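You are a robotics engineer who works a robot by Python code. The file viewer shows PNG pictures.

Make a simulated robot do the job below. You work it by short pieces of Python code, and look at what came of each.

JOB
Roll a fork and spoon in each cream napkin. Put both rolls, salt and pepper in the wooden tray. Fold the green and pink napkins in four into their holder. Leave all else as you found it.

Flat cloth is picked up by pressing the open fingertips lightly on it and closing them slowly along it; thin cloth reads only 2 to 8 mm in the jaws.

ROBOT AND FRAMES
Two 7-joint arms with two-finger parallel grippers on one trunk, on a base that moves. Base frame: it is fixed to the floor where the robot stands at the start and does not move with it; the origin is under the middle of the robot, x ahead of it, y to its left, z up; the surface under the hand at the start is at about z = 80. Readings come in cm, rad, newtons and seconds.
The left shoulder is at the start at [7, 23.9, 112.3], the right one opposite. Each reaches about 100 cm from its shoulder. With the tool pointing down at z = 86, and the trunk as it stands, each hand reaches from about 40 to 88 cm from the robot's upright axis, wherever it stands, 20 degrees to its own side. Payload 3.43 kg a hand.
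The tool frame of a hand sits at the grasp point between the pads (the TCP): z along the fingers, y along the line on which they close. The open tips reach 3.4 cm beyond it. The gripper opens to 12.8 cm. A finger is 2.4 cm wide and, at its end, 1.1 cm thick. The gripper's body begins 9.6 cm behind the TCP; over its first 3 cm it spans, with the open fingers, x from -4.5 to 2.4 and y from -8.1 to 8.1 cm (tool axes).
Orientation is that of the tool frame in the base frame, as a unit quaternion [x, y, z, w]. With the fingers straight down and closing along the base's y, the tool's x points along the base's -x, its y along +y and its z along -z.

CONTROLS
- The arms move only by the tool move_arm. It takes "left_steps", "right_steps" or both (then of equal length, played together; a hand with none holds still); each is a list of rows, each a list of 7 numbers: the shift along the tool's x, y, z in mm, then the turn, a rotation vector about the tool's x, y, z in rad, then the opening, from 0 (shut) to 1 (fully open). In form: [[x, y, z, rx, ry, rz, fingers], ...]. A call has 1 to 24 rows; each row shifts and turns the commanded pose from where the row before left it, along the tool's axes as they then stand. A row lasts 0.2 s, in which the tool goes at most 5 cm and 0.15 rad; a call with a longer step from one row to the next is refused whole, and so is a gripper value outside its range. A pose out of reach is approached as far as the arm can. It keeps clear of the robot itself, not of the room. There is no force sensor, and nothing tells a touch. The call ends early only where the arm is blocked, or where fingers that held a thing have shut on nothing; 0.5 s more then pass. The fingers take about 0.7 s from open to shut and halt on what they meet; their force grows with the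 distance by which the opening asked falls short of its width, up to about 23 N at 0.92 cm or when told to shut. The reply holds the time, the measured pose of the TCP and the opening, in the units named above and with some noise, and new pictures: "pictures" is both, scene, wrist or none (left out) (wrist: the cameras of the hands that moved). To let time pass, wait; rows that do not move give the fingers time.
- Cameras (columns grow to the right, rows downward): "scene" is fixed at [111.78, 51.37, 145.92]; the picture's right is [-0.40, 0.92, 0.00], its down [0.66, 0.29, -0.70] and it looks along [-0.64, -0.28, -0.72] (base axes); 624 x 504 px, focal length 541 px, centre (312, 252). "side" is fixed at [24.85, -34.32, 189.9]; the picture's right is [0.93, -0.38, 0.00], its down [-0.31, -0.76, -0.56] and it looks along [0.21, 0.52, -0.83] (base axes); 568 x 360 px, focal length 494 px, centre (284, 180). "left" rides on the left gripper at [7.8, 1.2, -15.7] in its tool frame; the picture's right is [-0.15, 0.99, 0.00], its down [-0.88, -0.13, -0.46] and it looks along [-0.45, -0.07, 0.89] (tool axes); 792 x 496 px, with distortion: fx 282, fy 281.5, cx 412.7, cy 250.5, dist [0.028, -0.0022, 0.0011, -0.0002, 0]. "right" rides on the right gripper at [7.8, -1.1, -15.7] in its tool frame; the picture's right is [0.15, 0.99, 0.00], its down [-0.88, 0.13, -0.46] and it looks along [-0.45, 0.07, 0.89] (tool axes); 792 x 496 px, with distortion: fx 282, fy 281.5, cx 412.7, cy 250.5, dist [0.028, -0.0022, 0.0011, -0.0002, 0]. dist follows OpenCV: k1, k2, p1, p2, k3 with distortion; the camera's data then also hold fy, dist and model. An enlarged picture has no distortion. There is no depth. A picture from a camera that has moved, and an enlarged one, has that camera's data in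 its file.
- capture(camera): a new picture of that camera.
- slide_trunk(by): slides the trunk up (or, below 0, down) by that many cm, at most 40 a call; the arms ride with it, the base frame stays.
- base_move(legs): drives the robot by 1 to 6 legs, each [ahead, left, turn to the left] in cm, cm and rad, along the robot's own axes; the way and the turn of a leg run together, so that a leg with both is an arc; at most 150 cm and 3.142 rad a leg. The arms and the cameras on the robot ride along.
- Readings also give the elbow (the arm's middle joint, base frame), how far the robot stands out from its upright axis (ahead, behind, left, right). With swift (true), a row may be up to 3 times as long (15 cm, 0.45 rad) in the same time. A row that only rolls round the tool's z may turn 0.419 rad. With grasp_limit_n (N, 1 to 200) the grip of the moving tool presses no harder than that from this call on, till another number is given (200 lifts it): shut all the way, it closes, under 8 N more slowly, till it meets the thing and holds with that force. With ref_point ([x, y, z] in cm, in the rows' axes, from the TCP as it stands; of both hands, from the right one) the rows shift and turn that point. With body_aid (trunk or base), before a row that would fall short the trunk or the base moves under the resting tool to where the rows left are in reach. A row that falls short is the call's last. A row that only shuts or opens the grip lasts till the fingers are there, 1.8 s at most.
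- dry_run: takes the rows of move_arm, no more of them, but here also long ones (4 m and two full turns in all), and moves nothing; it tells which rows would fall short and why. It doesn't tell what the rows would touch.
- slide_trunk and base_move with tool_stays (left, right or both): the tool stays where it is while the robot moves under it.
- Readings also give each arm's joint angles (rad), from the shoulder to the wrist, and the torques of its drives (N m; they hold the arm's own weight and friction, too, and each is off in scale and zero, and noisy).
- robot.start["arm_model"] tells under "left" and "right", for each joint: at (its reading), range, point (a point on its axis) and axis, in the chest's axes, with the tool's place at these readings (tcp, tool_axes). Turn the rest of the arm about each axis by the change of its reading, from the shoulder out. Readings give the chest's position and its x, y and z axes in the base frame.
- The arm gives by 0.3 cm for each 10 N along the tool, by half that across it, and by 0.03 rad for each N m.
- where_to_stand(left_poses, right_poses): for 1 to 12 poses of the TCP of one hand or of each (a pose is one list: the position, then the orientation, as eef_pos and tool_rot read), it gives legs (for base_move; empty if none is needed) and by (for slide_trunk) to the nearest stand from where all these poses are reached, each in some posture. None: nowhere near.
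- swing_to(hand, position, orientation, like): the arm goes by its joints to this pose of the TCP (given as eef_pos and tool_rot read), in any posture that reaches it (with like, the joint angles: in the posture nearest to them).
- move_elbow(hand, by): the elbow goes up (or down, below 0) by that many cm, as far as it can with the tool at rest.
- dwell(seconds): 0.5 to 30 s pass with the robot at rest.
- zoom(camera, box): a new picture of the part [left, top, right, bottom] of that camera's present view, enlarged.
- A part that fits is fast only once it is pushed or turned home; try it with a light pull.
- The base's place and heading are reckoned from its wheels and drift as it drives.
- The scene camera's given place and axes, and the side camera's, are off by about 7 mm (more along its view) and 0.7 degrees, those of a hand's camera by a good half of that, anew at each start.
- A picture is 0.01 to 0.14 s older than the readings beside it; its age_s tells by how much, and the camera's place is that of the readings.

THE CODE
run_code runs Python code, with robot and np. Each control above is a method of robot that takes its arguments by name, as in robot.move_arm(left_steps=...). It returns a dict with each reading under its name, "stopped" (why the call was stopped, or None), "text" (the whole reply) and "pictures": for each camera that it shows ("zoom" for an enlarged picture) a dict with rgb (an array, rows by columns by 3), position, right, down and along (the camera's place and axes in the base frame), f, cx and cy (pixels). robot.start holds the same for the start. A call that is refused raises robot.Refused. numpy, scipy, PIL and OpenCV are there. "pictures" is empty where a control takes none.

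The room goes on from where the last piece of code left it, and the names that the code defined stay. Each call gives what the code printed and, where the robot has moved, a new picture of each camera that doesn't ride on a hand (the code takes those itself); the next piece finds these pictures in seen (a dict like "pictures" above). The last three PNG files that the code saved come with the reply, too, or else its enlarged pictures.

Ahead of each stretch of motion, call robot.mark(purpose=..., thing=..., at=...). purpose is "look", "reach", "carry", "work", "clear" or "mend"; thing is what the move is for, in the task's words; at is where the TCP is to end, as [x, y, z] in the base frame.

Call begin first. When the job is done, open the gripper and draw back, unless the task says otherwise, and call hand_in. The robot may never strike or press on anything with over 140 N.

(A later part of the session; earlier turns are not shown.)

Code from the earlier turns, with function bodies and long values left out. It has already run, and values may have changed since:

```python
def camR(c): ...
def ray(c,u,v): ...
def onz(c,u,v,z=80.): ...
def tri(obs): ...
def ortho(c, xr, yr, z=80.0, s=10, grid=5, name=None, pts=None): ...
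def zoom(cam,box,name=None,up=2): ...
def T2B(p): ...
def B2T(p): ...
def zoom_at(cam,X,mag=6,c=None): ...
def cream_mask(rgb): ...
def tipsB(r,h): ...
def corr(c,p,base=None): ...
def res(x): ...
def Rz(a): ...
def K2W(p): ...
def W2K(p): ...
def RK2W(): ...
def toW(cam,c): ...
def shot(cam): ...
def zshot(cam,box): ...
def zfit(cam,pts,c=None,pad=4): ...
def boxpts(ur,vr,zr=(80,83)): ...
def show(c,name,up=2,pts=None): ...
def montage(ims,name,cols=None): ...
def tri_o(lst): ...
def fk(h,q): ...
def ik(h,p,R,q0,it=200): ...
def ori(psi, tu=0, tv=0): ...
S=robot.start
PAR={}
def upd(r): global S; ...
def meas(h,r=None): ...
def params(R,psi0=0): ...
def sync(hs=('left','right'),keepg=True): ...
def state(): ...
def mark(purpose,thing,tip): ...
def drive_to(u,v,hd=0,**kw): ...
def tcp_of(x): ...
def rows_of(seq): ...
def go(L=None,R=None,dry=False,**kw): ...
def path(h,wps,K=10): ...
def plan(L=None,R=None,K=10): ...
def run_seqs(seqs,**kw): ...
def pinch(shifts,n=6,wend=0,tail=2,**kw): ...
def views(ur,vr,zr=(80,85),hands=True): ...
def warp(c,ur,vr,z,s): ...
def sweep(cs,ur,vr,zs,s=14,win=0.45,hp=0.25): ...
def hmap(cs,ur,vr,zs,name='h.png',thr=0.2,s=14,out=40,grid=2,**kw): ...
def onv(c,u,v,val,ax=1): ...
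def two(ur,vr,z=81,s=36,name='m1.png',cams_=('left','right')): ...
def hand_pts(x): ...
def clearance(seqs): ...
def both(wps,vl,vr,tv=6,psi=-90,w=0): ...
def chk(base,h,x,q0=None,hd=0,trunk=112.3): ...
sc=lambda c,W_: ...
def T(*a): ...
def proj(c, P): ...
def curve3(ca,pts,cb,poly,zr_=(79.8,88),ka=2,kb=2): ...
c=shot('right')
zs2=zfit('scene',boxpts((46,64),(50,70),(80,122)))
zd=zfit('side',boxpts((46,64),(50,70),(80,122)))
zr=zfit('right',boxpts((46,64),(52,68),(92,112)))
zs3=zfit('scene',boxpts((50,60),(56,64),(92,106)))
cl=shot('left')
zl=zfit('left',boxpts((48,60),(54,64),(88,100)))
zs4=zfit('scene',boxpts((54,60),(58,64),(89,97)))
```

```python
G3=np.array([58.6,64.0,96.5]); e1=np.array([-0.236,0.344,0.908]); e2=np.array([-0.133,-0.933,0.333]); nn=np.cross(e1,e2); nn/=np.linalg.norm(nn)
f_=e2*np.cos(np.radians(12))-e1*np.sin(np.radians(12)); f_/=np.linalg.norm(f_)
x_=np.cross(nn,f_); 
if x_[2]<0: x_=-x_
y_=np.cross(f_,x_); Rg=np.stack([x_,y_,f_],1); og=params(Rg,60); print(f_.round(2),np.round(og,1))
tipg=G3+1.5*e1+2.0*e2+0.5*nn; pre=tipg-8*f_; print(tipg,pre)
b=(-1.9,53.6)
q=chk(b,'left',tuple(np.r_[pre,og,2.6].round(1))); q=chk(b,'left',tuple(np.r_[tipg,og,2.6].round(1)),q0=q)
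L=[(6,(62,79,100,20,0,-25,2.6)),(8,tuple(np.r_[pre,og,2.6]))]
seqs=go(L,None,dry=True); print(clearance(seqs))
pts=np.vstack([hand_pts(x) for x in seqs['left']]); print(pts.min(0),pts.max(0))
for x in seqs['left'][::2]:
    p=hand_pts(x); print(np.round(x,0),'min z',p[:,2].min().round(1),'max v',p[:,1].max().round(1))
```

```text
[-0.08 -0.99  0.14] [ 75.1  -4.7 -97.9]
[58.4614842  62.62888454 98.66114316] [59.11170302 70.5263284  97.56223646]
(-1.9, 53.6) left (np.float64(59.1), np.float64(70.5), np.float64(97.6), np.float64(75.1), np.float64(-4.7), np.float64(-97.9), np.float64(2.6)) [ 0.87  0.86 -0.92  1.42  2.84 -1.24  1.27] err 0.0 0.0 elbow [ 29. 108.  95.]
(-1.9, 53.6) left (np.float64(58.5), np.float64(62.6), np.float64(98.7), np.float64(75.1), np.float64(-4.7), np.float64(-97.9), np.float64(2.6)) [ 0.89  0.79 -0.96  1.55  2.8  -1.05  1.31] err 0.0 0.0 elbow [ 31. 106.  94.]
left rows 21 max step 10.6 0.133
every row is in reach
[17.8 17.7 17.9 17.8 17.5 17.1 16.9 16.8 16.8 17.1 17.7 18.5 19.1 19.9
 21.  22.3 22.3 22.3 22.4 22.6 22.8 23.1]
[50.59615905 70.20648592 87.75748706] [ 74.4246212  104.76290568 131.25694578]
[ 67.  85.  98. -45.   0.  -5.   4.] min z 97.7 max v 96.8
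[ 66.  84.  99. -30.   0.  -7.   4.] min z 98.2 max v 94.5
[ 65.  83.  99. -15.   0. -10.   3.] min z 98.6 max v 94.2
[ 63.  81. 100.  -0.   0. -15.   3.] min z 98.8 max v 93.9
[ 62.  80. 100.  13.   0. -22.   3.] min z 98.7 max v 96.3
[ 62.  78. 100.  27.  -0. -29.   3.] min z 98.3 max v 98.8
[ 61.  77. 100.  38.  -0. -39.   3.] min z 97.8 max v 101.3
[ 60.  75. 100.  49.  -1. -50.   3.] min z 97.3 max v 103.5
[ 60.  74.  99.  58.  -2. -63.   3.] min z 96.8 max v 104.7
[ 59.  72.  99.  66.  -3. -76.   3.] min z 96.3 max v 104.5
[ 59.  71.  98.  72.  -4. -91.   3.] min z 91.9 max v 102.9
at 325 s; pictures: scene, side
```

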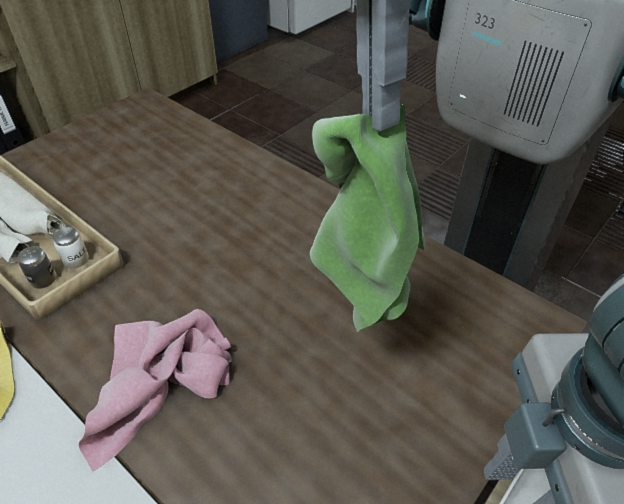

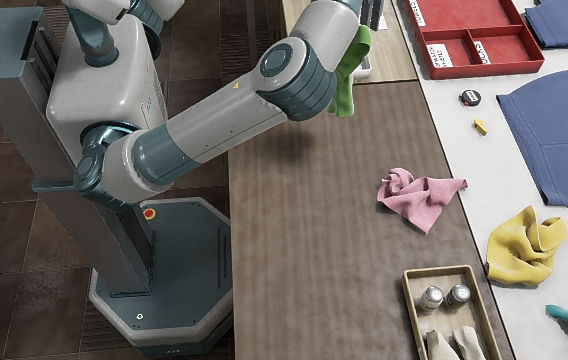

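```python
Rr=Rz(np.radians(25)); g0=np.array([55,60,120.]); g1=np.array([52,47,122.])
G3n=g1+Rr@(G3-g0); Rg2=Rr@Rg; og2=params(Rg2,90); f2=Rg2[:,2]
tipg2=g1+Rr@(tipg-g0); pre2=tipg2-9*f2; print(G3n,tipg2,pre2,np.round(og2,1))
q=chk(b,'left',tuple(np.r_[pre2,og2,2.6].round(1))); q=chk(b,'left',tuple(np.r_[tipg2,og2,2.6].round(1)),q0=q)
L=[(6,(58,73,101,20,8,-28,2.6)),(8,tuple(np.r_[pre2,og2,2.6]))]
R=[(10,(52,47,122,10,-2.5,5.5,0))]
seqs=go(L,R,dry=True); print(clearance(seqs))
for x,y in list(zip(seqs['left'],seqs['right']))[::2]:
    p=hand_pts(x); print(np.round(x,0),np.round(y[:3]),'min z',p[:,2].min().round(1),'max v',p[:,1].max().round(1))
```

```text
[53.57223499 52.14665689 98.5       ] [ 54.02615547  50.84546496 100.66114316] [50.93431165 59.20681283 99.42487312] [ 71.5  20.1 -98.4]
(-1.9, 53.6) left (np.float64(50.9), np.float64(59.2), np.float64(99.4), np.float64(71.5), np.float64(20.1), np.float64(-98.4), np.float64(2.6)) [ 0.66  1.   -0.95  2.22  2.84 -0.17  1.15] err 0.0 0.0 elbow [ 22. 112.  94.]
(-1.9, 53.6) left (np.float64(54.0), np.float64(50.8), np.float64(100.7), np.float64(71.5), np.float64(20.1), np.float64(-98.4), np.float64(2.6)) [ 0.89  0.81 -1.18  2.16  2.8   0.01  1.2 ] err 0.0 0.0 elbow [ 30. 106.  94.]
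left rows 22 max step 16.9 0.135
right rows 22 max step 11.5 0.038
every row is in reach
[17.8 17.4 17.4 17.4 17.4 17.3 17.3 17.4 17.8 18.4 19.3 20.4 21.6 22.9
 24.2 24.4 24.  23.7 23.5 23.4 23.4 23.5 23.7]
[ 67.  85.  98. -45.   0.  -5.   4.] [ 55.  60. 120.] min z 97.7 max v 96.8
[ 65.  82.  99. -30.   2.  -8.   4.] [ 55.  59. 120.] min z 98.4 max v 93.5
[ 63.  80. 100. -15.   3. -12.   3.] [ 54.  57. 120.] min z 99.0 max v 91.9
[ 61.  77. 100.  -1.   5. -17.   3.] [ 54.  55. 121.] min z 99.4 max v 90.8
[ 59.  75. 101.  12.   7. -23.   3.] [ 53.  53. 121.] min z 99.5 max v 92.1
[ 57.  72. 101.  24.   9. -31.   3.] [ 53.  51. 121.] min z 99.2 max v 93.3
[ 56.  69. 101.  35.  11. -40.   3.] [ 53.  49. 122.] min z 98.7 max v 94.2
[ 55.  67. 101.  45.  13. -50.   3.] [ 52.  48. 122.] min z 98.3 max v 94.8
[ 53.  65. 101.  53.  15. -61.   3.] [ 52.  47. 122.] min z 98.0 max v 94.4
[ 52.  63. 100.  60.  16. -73.   3.] [ 52.  47. 122.] min z 97.7 max v 93.9
[ 52.  61. 100.  66.  18. -85.   3.] [ 52.  47. 122.] min z 95.4 max v 92.8
[ 51.  59.  99.  71.  20. -98.   3.] [ 52.  47. 122.] min z 89.6 max v 90.2
at 325 s; pictures: scene, side
```

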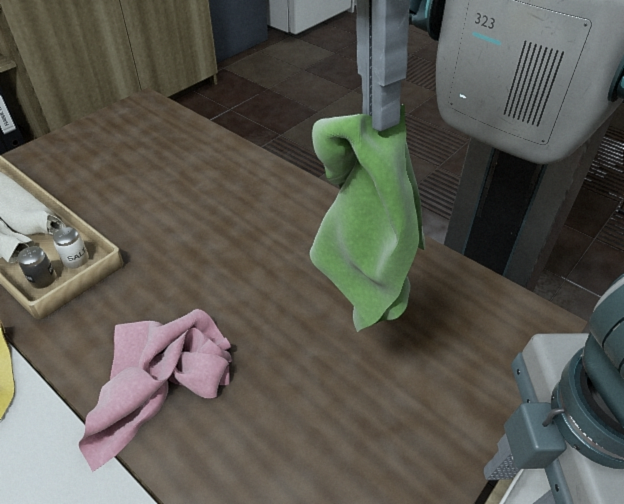

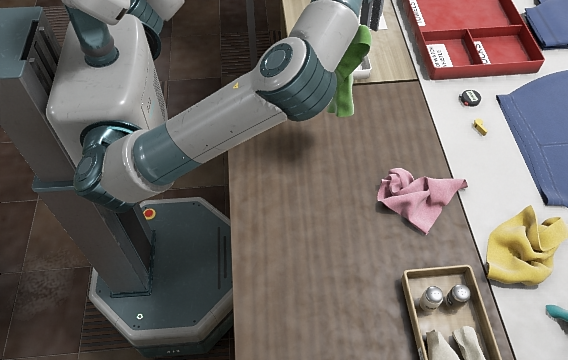

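```python
def grip_for(g1,rot,slope):
    Rr=Rz(np.radians(rot)); f=e2*np.cos(np.radians(slope))-e1*np.sin(np.radians(slope)); f/=np.linalg.norm(f)
    x=np.cross(nn,f); x=x if x[2]>0 else -x
    Rg=Rr@np.stack([x,np.cross(f,x),f],1); tip=np.array(g1)+Rr@(tipg-g0)
    return tip,tip-8*Rg[:,2],params(Rg,90)
for g1,rot,slope in [((52,47,122),0,12),((52,47,122),0,25),((52,47,122),-15,20),((52,50,117),0,20),((55,50,115),-10,20),((55,50,115),-10,35)]:
    tip,pre,o=grip_for(g1,rot,slope); print(g1,rot,slope)
    q=chk(b,'left',tuple(float(a) for a in np.r_[pre,o,2.6].round(1))); q=chk(b,'left',tuple(float(a) for a in np.r_[tip,o,2.6].round(1)),q0=q)
```

```text
(52, 47, 122) 0 12
(-1.9, 53.6) left (56.1, 57.5, 99.6, 75.1, -4.7, -97.9, 2.6) [ 0.94  0.78 -1.07  1.68  2.84 -0.88  1.28] err 0.0 0.0 elbow [ 32. 106.  95.]
(-1.9, 53.6) left (55.5, 49.6, 100.7, 75.1, -4.7, -97.9, 2.6) [ 0.99  0.67 -1.13  1.73  2.79 -0.71  1.32] err 0.0 0.0 elbow [ 35. 102.  94.]
(52, 47, 122) 0 25
(-1.9, 53.6) left (55.6, 57.6, 101.3, 74.4, -1.2, -85.3, 2.6) [ 1.27  0.9  -1.4   1.83  2.84 -0.69  1.38] err 0.0 0.0 elbow [ 33. 109. 105.]
(-1.9, 53.6) left (55.5, 49.6, 100.7, 74.4, -1.2, -85.3, 2.6) [ 1.3   0.76 -1.45  1.84  2.79 -0.52  1.42] err 0.0 0.0 elbow [ 37. 105. 104.]
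(52, 47, 122) -15 20
(-1.9, 53.6) left (58.4, 56.3, 100.6, 74.6, -17.5, -90.1, 2.6) [ 1.2   0.66 -1.27  1.41  2.84 -1.18  1.33] err 0.0 0.0 elbow [ 38. 101. 101.]
(-1.9, 53.6) left (56.0, 48.6, 100.7, 74.6, -17.5, -90.1, 2.6) [ 1.2   0.58 -1.29  1.52  2.81 -0.99  1.36] err 0.0 0.0 elbow [ 40.  98. 100.]
(52, 50, 117) 0 20
(-1.9, 53.6) left (55.8, 60.6, 95.6, 74.6, -2.5, -90.1, 2.6) [ 1.02  0.89 -1.23  1.71  2.84 -0.85  1.24] err 0.0 0.0 elbow [ 30. 109.  98.]
(-1.9, 53.6) left (55.5, 52.6, 95.7, 74.6, -2.5, -90.1, 2.6) [ 1.05  0.77 -1.28  1.76  2.79 -0.68  1.29] err 0.0 0.0 elbow [ 34. 105.  97.]
(55, 50, 115) -10 20
(-1.9, 53.6) left (60.6, 59.8, 93.6, 74.6, -12.5, -90.1, 2.6) [ 1.11  0.69 -1.27  1.31  2.84 -1.2   1.2 ] err 0.0 0.0 elbow [ 37. 102.  98.]
(-1.9, 53.6) left (58.9, 52.0, 93.7, 74.6, -12.5, -90.1, 2.6) [ 1.11  0.61 -1.3   1.42  2.81 -1.03  1.23] err 0.0 0.0 elbow [38. 99. 97.]
(55, 50, 115) -10 35
(-1.9, 53.6) left (60.0, 59.7, 95.7, 71.9, -8.2, -75.4, 2.6) [ 1.42  0.79 -1.61  1.52  2.84 -0.96  1.29] err 0.0 0.0 elbow [ 37. 106. 108.]
(-1.9, 53.6) left (58.9, 52.0, 93.7, 71.9, -8.2, -75.4, 2.6) [ 1.4   0.68 -1.63  1.57  2.82 -0.8   1.31] err 0.0 0.0 elbow [ 39. 102. 106.]
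at 325 s; pictures: none, as the robot has not moved
```

```python
g1=(53,48,121)
tip,pre,o=grip_for(g1,0,19)
L=[(6,(61,73,102,15,-2,-28,2.6)),(8,tuple(np.r_[pre,o,2.6]))]
R=[(9,(53,48,121,-15,0,6,0))]
seqs=go(L,R,dry=True); print(clearance(seqs))
print(max(hand_pts(x)[:,1].max() for x in seqs['left']),min(hand_pts(x)[:,2].min() for x in seqs['left']))
mark('reach','green napkin (neighbouring corner)',tip)
go(L,R)
print(S['left_elbow'])
G3n=np.array(g1)+G3-g0
zl=zfit('left',boxpts((G3n[0]-6,G3n[0]+4),(G3n[1]-4,G3n[1]+3),(G3n[2]-6,G3n[2]+7))); show(zl,'z1.png',pts=[G3n])
zs4=zfit('scene',boxpts((G3n[0]-5,G3n[0]+3),(G3n[1]-5,G3n[1]+5),(G3n[2]-6,G3n[2]+7))); show(zs4,'z2.png',pts=[G3n])
cl=shot('left'); show(cl,'l.png')
```

```text
left rows 19 max step 17.5 0.138
right rows 19 max step 12.5 0.0
every row is in reach
[17.8 17.9 18.2 18.3 18.3 18.1 18.3 18.8 19.6 20.6 21.7 22.8 23.8 23.1
 22.6 22.2 21.9 21.9 21.9 22.2]
96.76038554465326 93.36469057401428
left tip [56.86 58.7  99.46] ori [ 74.7  -2.9 -91.2] w 2.62 | err [ 0.01  0.09 -0.04] q [ 1.1   0.86 -1.24  1.74  2.85 -0.79  1.31]
right tip [ 53.    48.06 121.06] ori [-14.8  -0.    5.8] w 0.28 | err [0.   0.06 0.06] q [ 2.22  0.39 -1.58  1.48 -0.94  1.75 -1.7 ]
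base [-1.9 53.6] -0.09 t 329.7
[63.3, 93.7, 99.5]
at 330 s; pictures: scene, side, z1.png, z2.png, l.png
```

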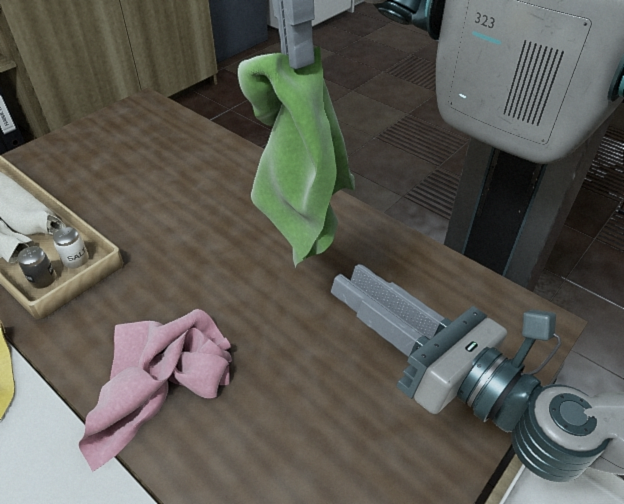

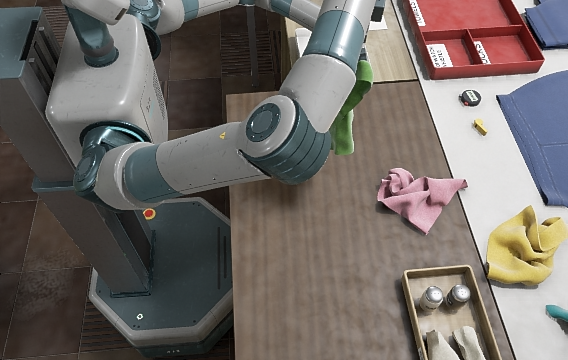

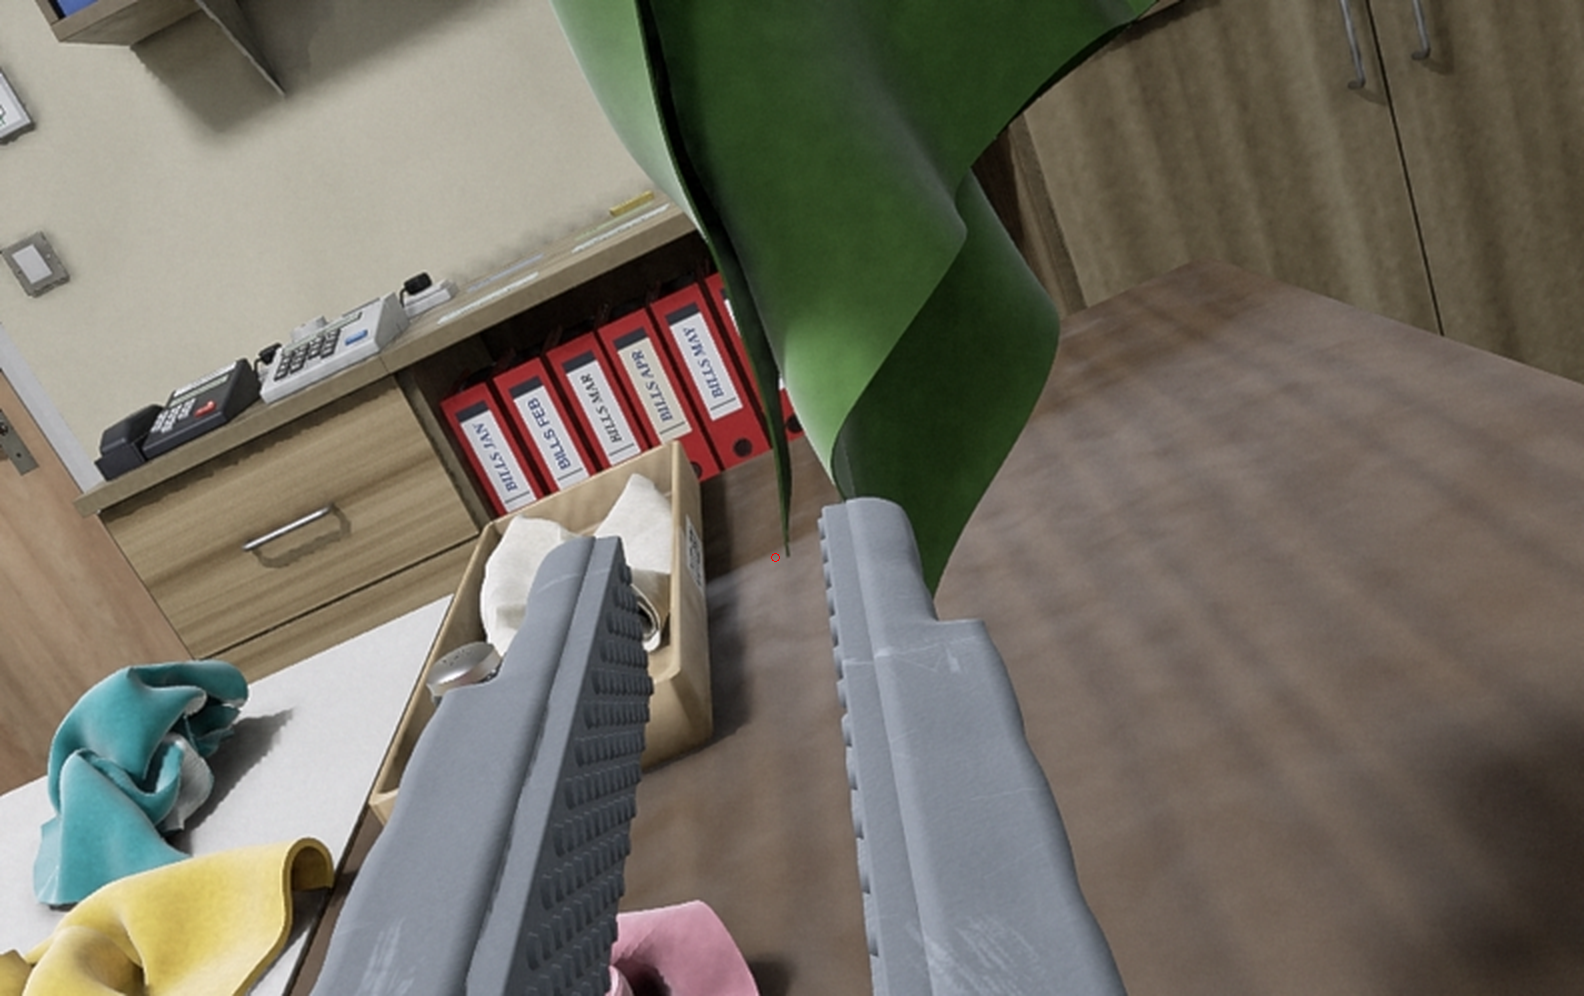

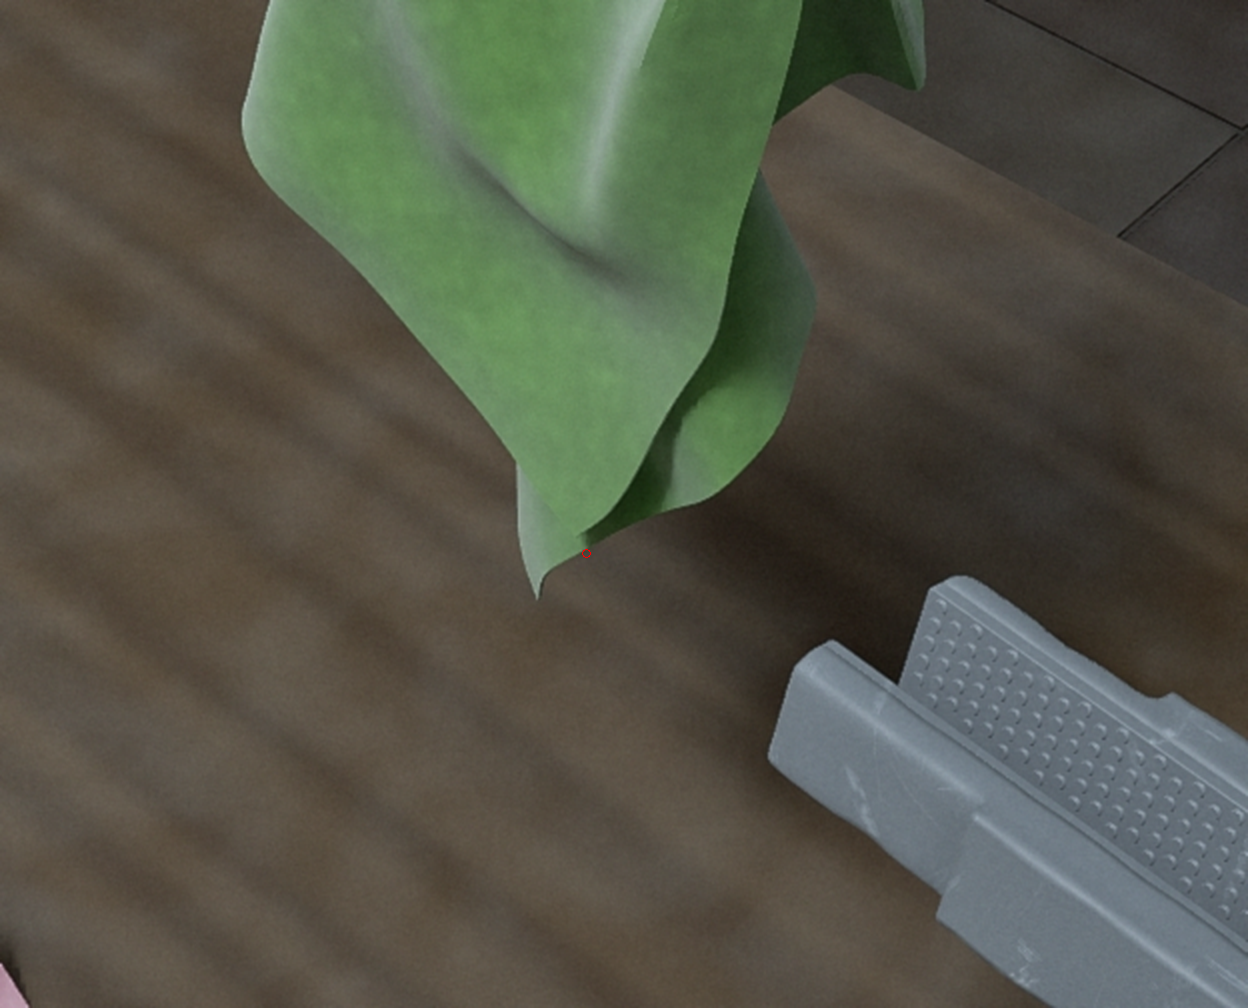

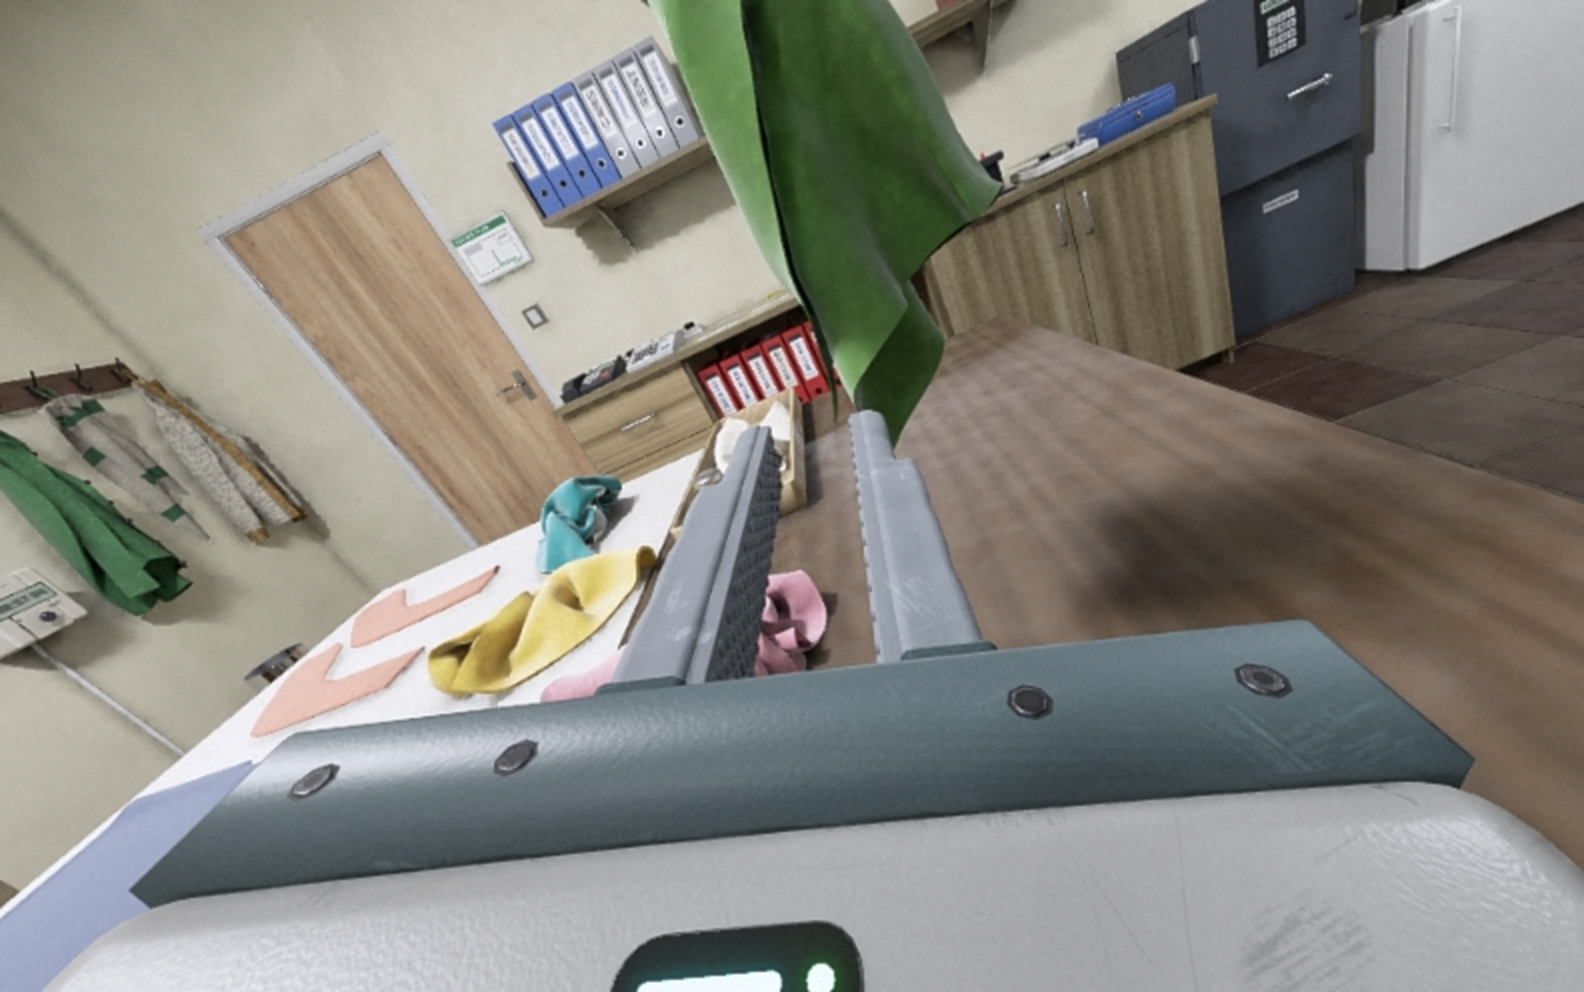

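```python
G3n,_=T((zl,788,556),(zs4,578,533)); print('G3',G3n)
print('hem'); H1=curve3(zl,[(787,480),(775,400),(750,320),(715,255),(680,190),(660,100),(640,10)],zs4,[(578,533),(610,515),(645,455),(680,390),(718,335),(730,270),(760,160),(800,0)],(92,112))
print('back edge'); H3=curve3(zl,[(840,490),(833,460),(845,420),(870,378),(900,335),(935,280),(965,235),(958,205),(972,168)],zs4,[(538,600),(550,568),(590,543),(660,513),(720,492),(780,420),(800,350),(815,300),(790,235),(760,172)],(88,110))
p0,Rl=meas('left')
loc=lambda P:(np.asarray(P)-p0)@Rl
print('tool coords (x up, y closing, z along):'); 
for P in [G3n]+H1: print(' front',loc(P).round(2))
for P in H3: print(' back',loc(P).round(2))
print(Rl.round(2))
```

```text
G3 [56.33 51.49 97.35]
hem
(787, 480) [55.8  52.35 98.85] 3.4
(775, 400) [ 55.42  52.62 100.3 ] 4.0
(750, 320) [ 55.25  53.25 101.8 ] 1.2
(715, 255) [ 55.33  53.63 103.  ] 7.9
(680, 190) [ 55.39  54.46 104.15] 13.6
(660, 100) [ 55.08  56.22 105.4 ] 100.8
(640, 10) [ 54.89  54.59 106.55] 14.9
back edge
(840, 490) [54.99 53.23 98.55] 1.8
(833, 460) [54.88 53.83 99.25] 3.7
(845, 420) [54.44 54.09 99.85] 2.0
(870, 378) [ 53.82  54.25 100.35] 0.7
(900, 335) [ 53.13  54.1  100.75] 3.4
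(935, 280) [ 52.29  53.77 101.25] 4.4
(965, 235) [ 51.55  53.21 101.6 ] 0.2
(958, 205) [ 51.43  52.71 102.  ] 3.5
(972, 168) [ 50.94  52.05 102.35] 4.0
tool coords (x up, y closing, z along):
 front [-2.14  0.76  7.18]
 front [-0.52  0.91  6.38]
 front [0.98 0.91 6.16]
 front [2.5  0.7  5.58]
 front [3.64 0.32 5.22]
 front [ 4.76 -0.01  4.41]
 front [6.11 0.04 2.69]
 front [ 7.22 -0.16  4.35]
 back [-0.57  1.81  5.54]
 back [0.15 1.75 4.96]
 back [0.86 2.03 4.74]
 back [1.51 2.5  4.62]
 back [2.07 3.06 4.81]
 back [2.76 3.72 5.19]
 back [3.28 4.31 5.8 ]
 back [3.68 4.3  6.31]
 back [4.12 4.65 7.  ]
[[-0.26 -0.96 -0.05]
 [ 0.03  0.04 -1.  ]
 [ 0.96 -0.27  0.02]]
at 330 s; pictures: none, as the robot has not moved
```

```python
P=PAR['left'].copy()
t1=p0+Rl@np.array([-1.0,-0.18,4.0]); t2=p0+Rl@np.array([-0.9,-0.18,8.6])
go([(2,tuple(np.r_[t1,P[3:]])),(4,tuple(np.r_[t2,P[3:]]))],None)
zl=zfit('left',boxpts((G3n[0]-5,G3n[0]+3),(G3n[1]-3,G3n[1]+3),(G3n[2]-3,G3n[2]+7))); show(zl,'z1.png',pts=[G3n])
zs4=zfit('scene',boxpts((G3n[0]-5,G3n[0]+3),(G3n[1]-5,G3n[1]+5),(G3n[2]-6,G3n[2]+7))); show(zs4,'z2.png',pts=[G3n])
```

```text
left tip [56.87 50.11 98.77] ori [ 74.7  -2.9 -91.2] w 2.62 | err [ 0.03  0.03 -0.05] q [ 0.96  0.66 -1.04  1.75  2.49 -0.71  1.58]
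right tip [ 53.02  48.   121.05] ori [-14.8  -0.    5.8] w 0.28 | err [ 0.02 -0.    0.05] q [ 2.22  0.39 -1.58  1.47 -0.94  1.75 -1.7 ]
base [-1.9 53.6] -0.09 t 331.5
at 332 s; pictures: scene, side, z1.png, z2.png
```

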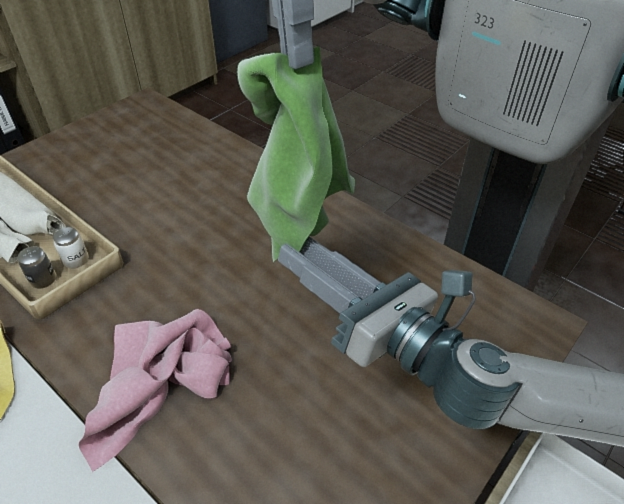

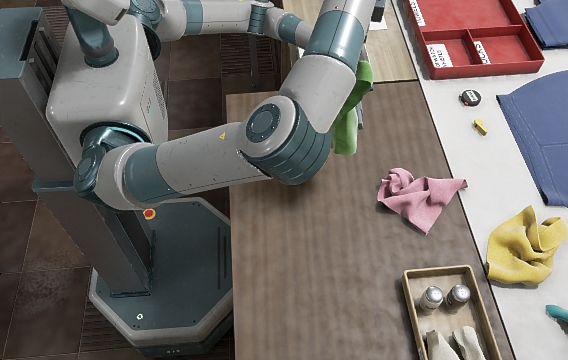

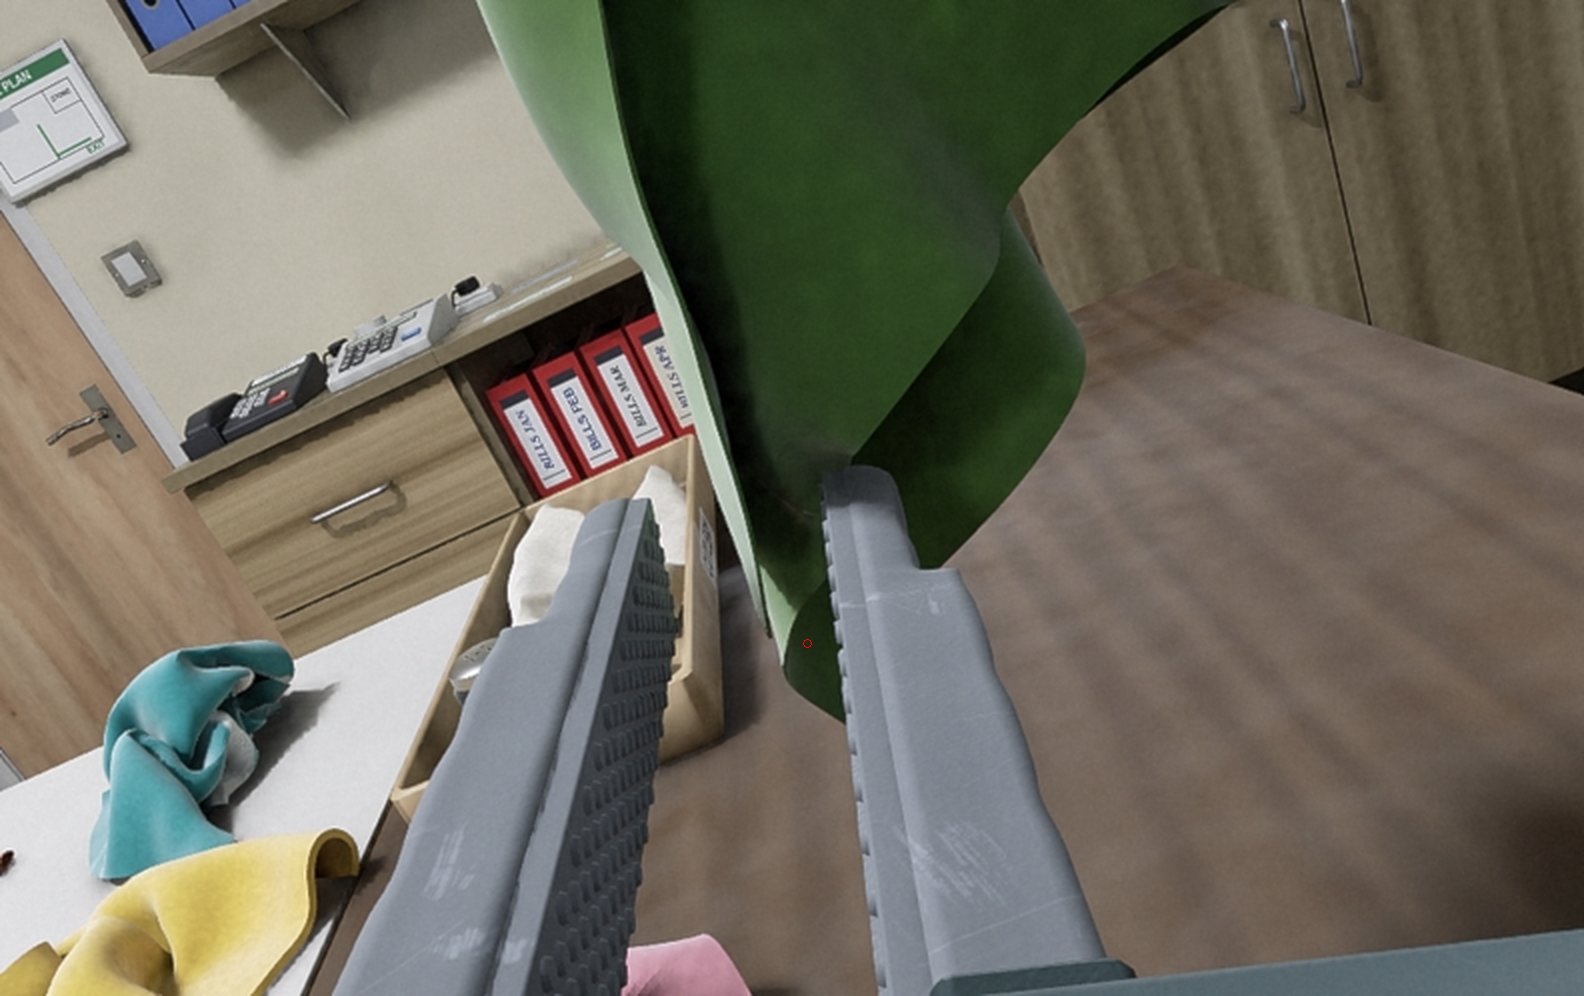

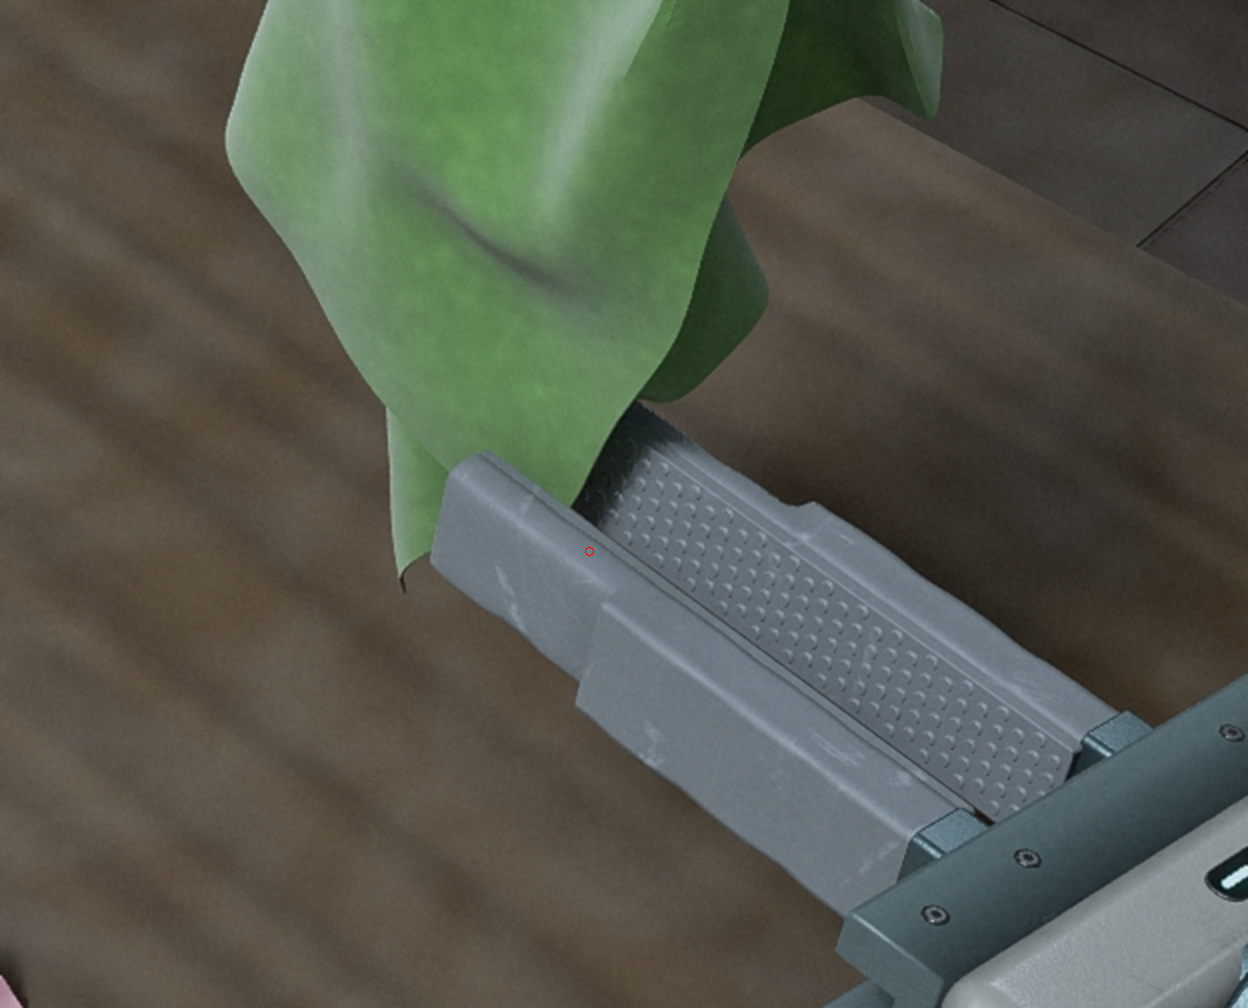

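```python
p0,Rl=meas('left')
H1=curve3(zl,[(770,637),(760,590),(745,520),(730,460),(715,400),(690,320)],zs4,[(500,585),(540,550),(570,505),(610,430),(640,395),(675,345),(700,260),(740,160)],(92,112))
for P in H1: print(' front',loc(P).round(2))
```

```text
(770, 637) [56.92 50.8  97.4 ] 1.2
(760, 590) [56.69 51.18 98.35] 1.9
(745, 520) [56.39 51.57 99.6 ] 1.5
(730, 460) [ 56.17  51.91 100.6 ] 3.0
(715, 400) [ 55.97  52.36 101.55] 3.2
(690, 320) [ 55.78  52.84 102.7 ] 1.7
 front [-1.31  0.34 -0.73]
 front [-0.32  0.33 -1.07]
 front [ 0.97  0.31 -1.42]
 front [ 2.01  0.26 -1.72]
 front [ 2.99  0.23 -2.14]
 front [ 4.17  0.12 -2.59]
at 332 s; pictures: none, as the robot has not moved
```

```python
P=PAR['left'].copy()
t2=P[:3]+Rl@np.array([0.15,0.3,0.85])
go([(2,tuple(np.r_[t2,P[3:6],1.9]))],None)
go([(1,(None,None,None,None,None,None,0))],None,grasp_limit_n=15)
zl=zfit('left',boxpts((G3n[0]-5,G3n[0]+3),(G3n[1]-3,G3n[1]+3),(G3n[2]-3,G3n[2]+7))); show(zl,'z1.png')
zs4=zfit('scene',boxpts((G3n[0]-5,G3n[0]+3),(G3n[1]-5,G3n[1]+5),(G3n[2]-6,G3n[2]+7))); show(zs4,'z2.png')
```

```text
left tip [56.47 49.26 98.85] ori [ 74.7  -2.9 -91.2] w 1.9 | err [ 0.    0.01 -0.05] q [ 0.97  0.65 -1.05  1.77  2.48 -0.69  1.59]
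right tip [ 53.02  48.   121.06] ori [-14.8  -0.    5.8] w 0.28 | err [ 0.02 -0.    0.06] q [ 2.22  0.39 -1.58  1.47 -0.94  1.75 -1.7 ]
base [-1.9 53.6] -0.09 t 333.2
left tip [56.44 49.27 98.82] ori [ 74.8  -2.8 -91.2] w 0.2 | err [-0.03  0.02 -0.08] q [ 0.97  0.65 -1.05  1.77  2.48 -0.69  1.59]
right tip [ 53.02  48.01 121.06] ori [-14.8  -0.    5.8] w 0.28 | err [0.02 0.01 0.06] q [ 2.22  0.39 -1.58  1.47 -0.94  1.75 -1.7 ]
base [-1.9 53.6] -0.09 t 335.2
at 335 s; pictures: scene, side, z1.png, z2.png
```

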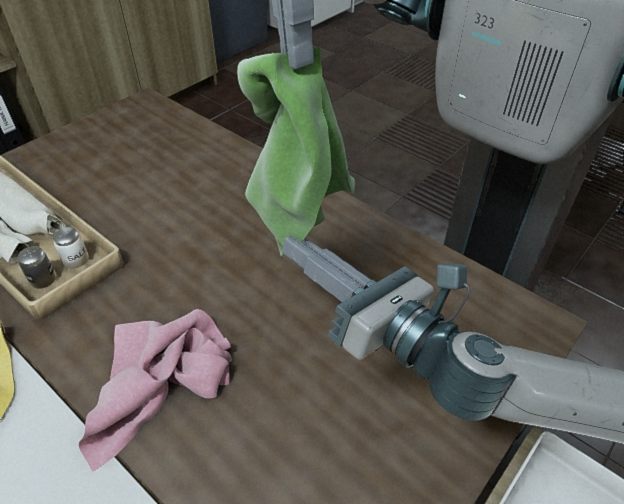

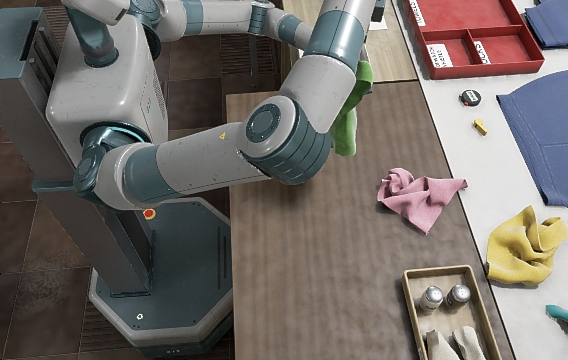

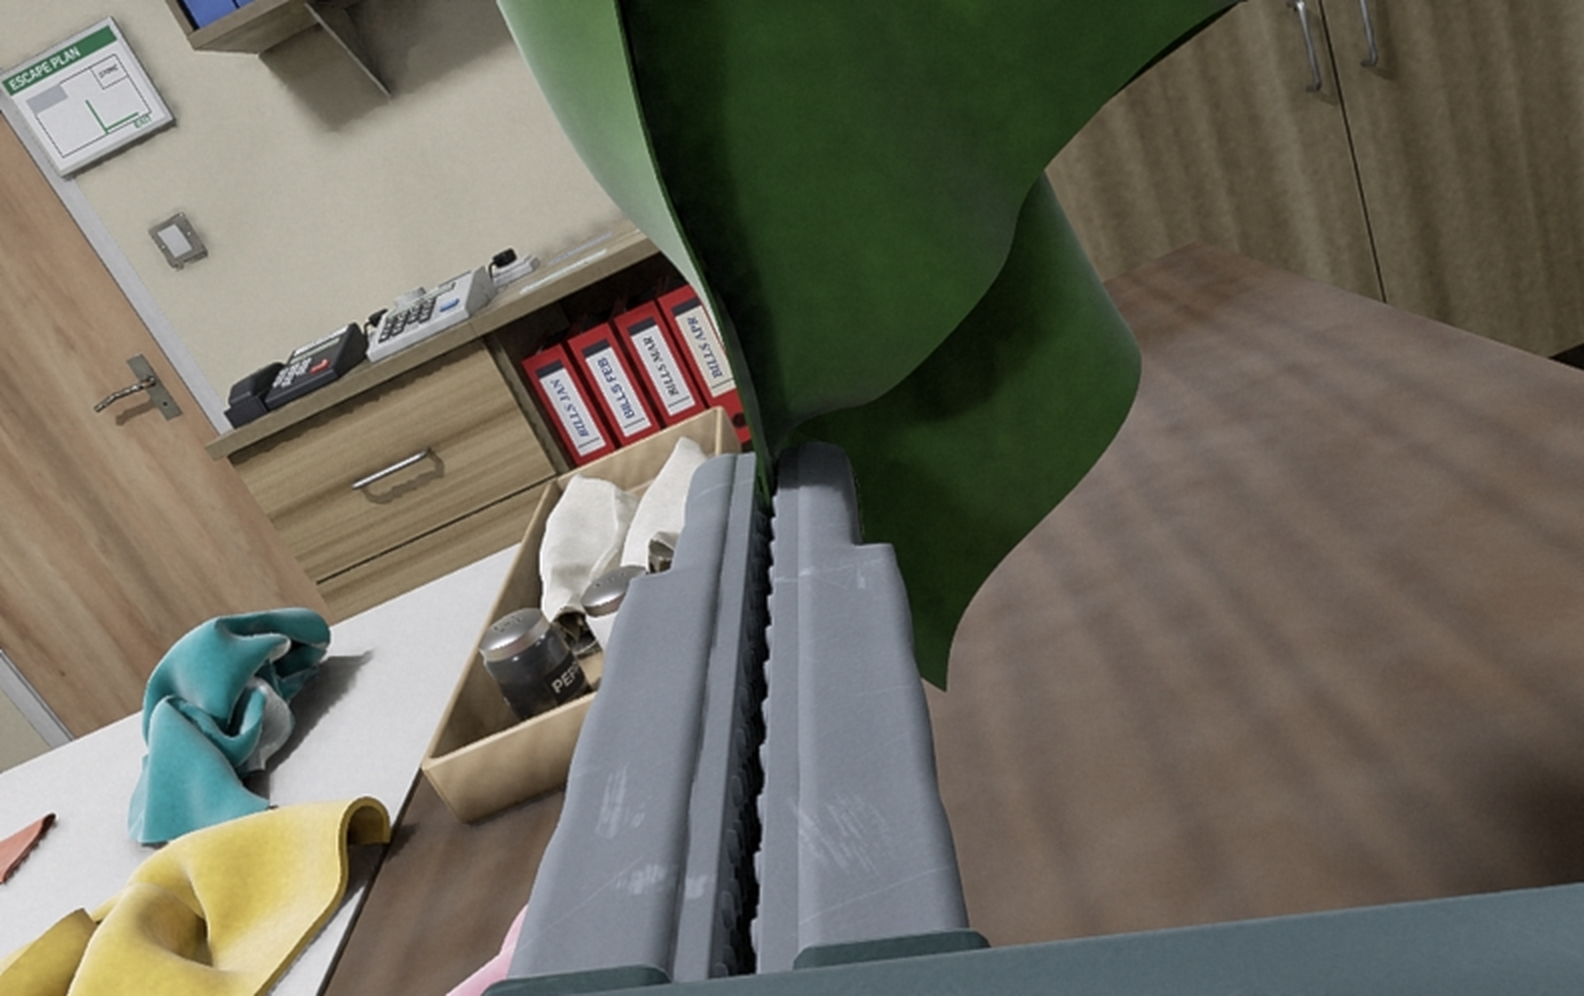

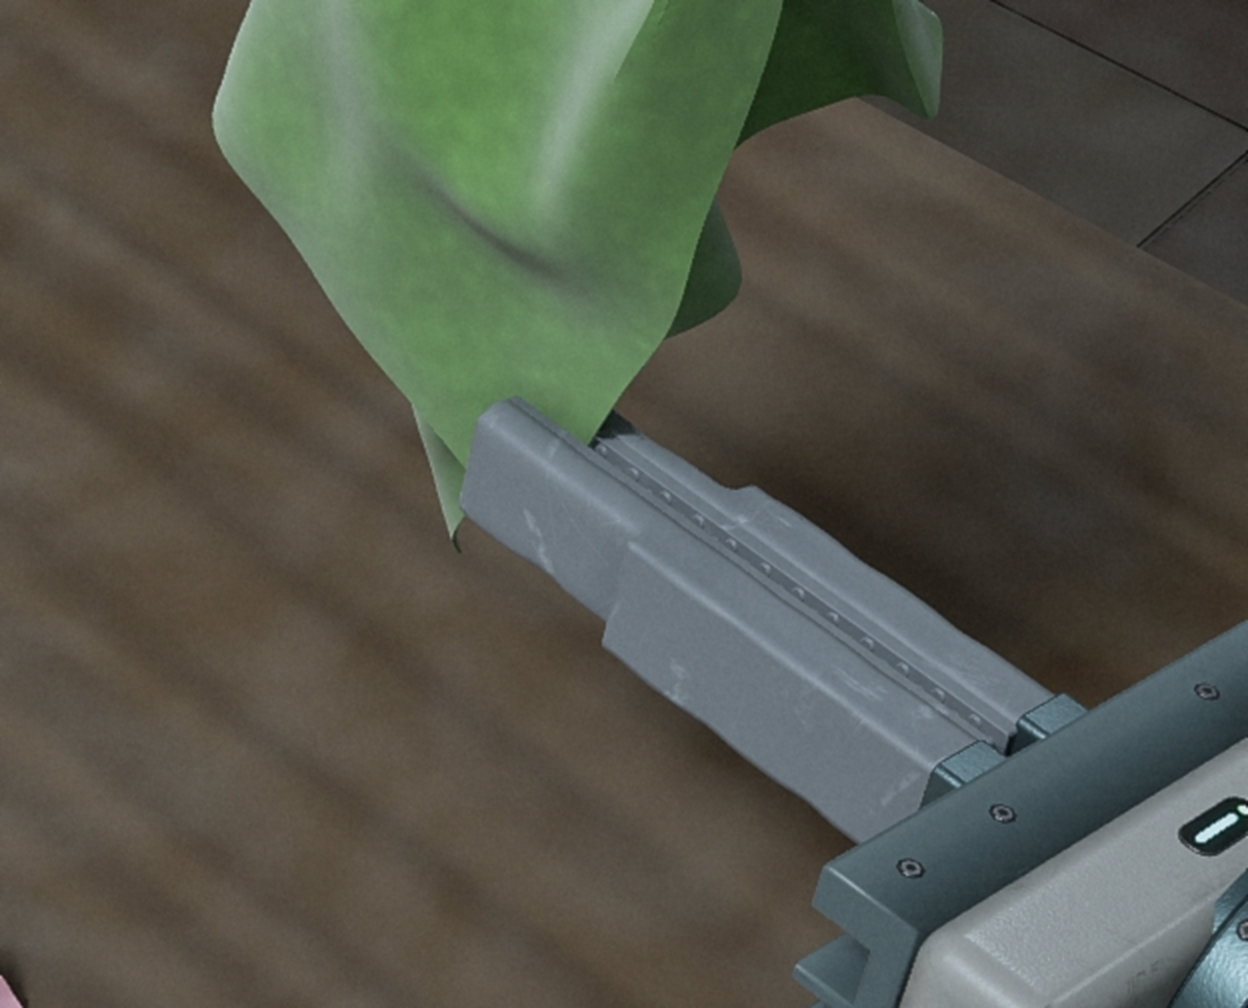

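```python
PL=PAR['left'].copy(); PR=PAR['right'].copy()
Rend=np.array([53,52,114.5,0,0,12,0]); 
L=[];R=[]
N=6
for i in range(1,N+1):
    t=i/N; r=PR+(Rend-PR)*t; a=np.radians(3.2+(90-3.2)*t); d=22.3+0.3*t
    du=3.4*(1-t)-1.5*t
    rad=np.sqrt(d*d-du*du)
    l=np.r_[r[0]+du,r[1]+rad*np.sin(a),r[2]-rad*np.cos(a),PL[3]+(90-PL[3])*t,PL[4]*(1-t),PL[5]+(-8-PL[5])*t,0]
    L.append((2,tuple(l))); R.append((2,tuple(r)))
seqs=go(L,R,dry=True); print(clearance(seqs))
print(max(hand_pts(x)[:,1].max() for x in seqs['left']))
for x in seqs['left'][::3]: print(np.round(x,1))
```

```text
left rows 12 max step 31.5 0.124
right rows 12 max step 6.3 0.023
every row is in reach
[20.8 20.6 20.5 20.4 20.3 20.2 19.5 17.9 16.3 14.7 13.2 11.7 10.1]
93.54191551704038
[ 56.5  49.2  98.9  74.6  -2.8 -91.1   0. ]
[ 55.2  58.4  99.1  78.5  -2.1 -70.3   0. ]
[ 54.   66.3 102.3  82.3  -1.4 -49.6   0. ]
[ 52.7  71.9 107.8  86.2  -0.7 -28.8   0. ]
[ 51.5  74.6 114.5  90.    0.   -8.    0. ]
at 335 s; pictures: scene, side
```

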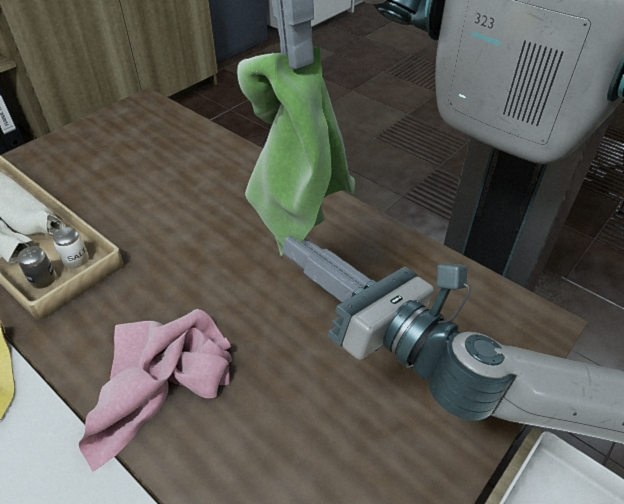

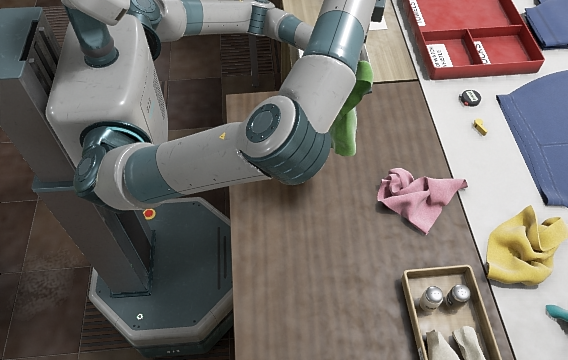

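```python
L=[(n,tuple(np.r_[x[:5],PL[5]+(1-PL[5])*(i+1)/N,0])) for i,(n,x) in enumerate(L)]
L[0]=(3,L[0][1]); R[0]=(3,R[0][1]); L[-1]=(3,L[-1][1]); R[-1]=(3,R[-1][1])
print(clearance(plan(L,R)[0]))
mark('work','green napkin (spread it between the hands)',L[-1][1][:3])
go(L,R)
zs2=zfit('scene',boxpts((46,60),(46,80),(82,118))); show(zs2,'z2.png')
c=shot('right'); cl=shot('left'); show(c,'r.png'); show(cl,'l.png')
```

```text
[20.8 20.7 20.6 20.5 20.5 20.3 20.2 18.8 17.  15.3 13.4 11.7 10.1  8.9
  7.9  6.9]
left tip [ 51.46  74.6  114.47] ori [90.   0.1  0.9] w 0.2 | err [-0.04  0.05 -0.03] q [ 2.21  0.67 -1.66  1.75  2.1  -1.79  2.68]
right tip [ 53.08  52.   114.54] ori [-0.1  0.  11.9] w 0.28 | err [ 0.08 -0.    0.04] q [ 2.09  0.41 -1.52  1.62 -1.02  1.59 -1.86]
base [-1.9 53.6] -0.09 t 338.9
at 340 s; pictures: scene, side, z2.png, r.png, l.png
```

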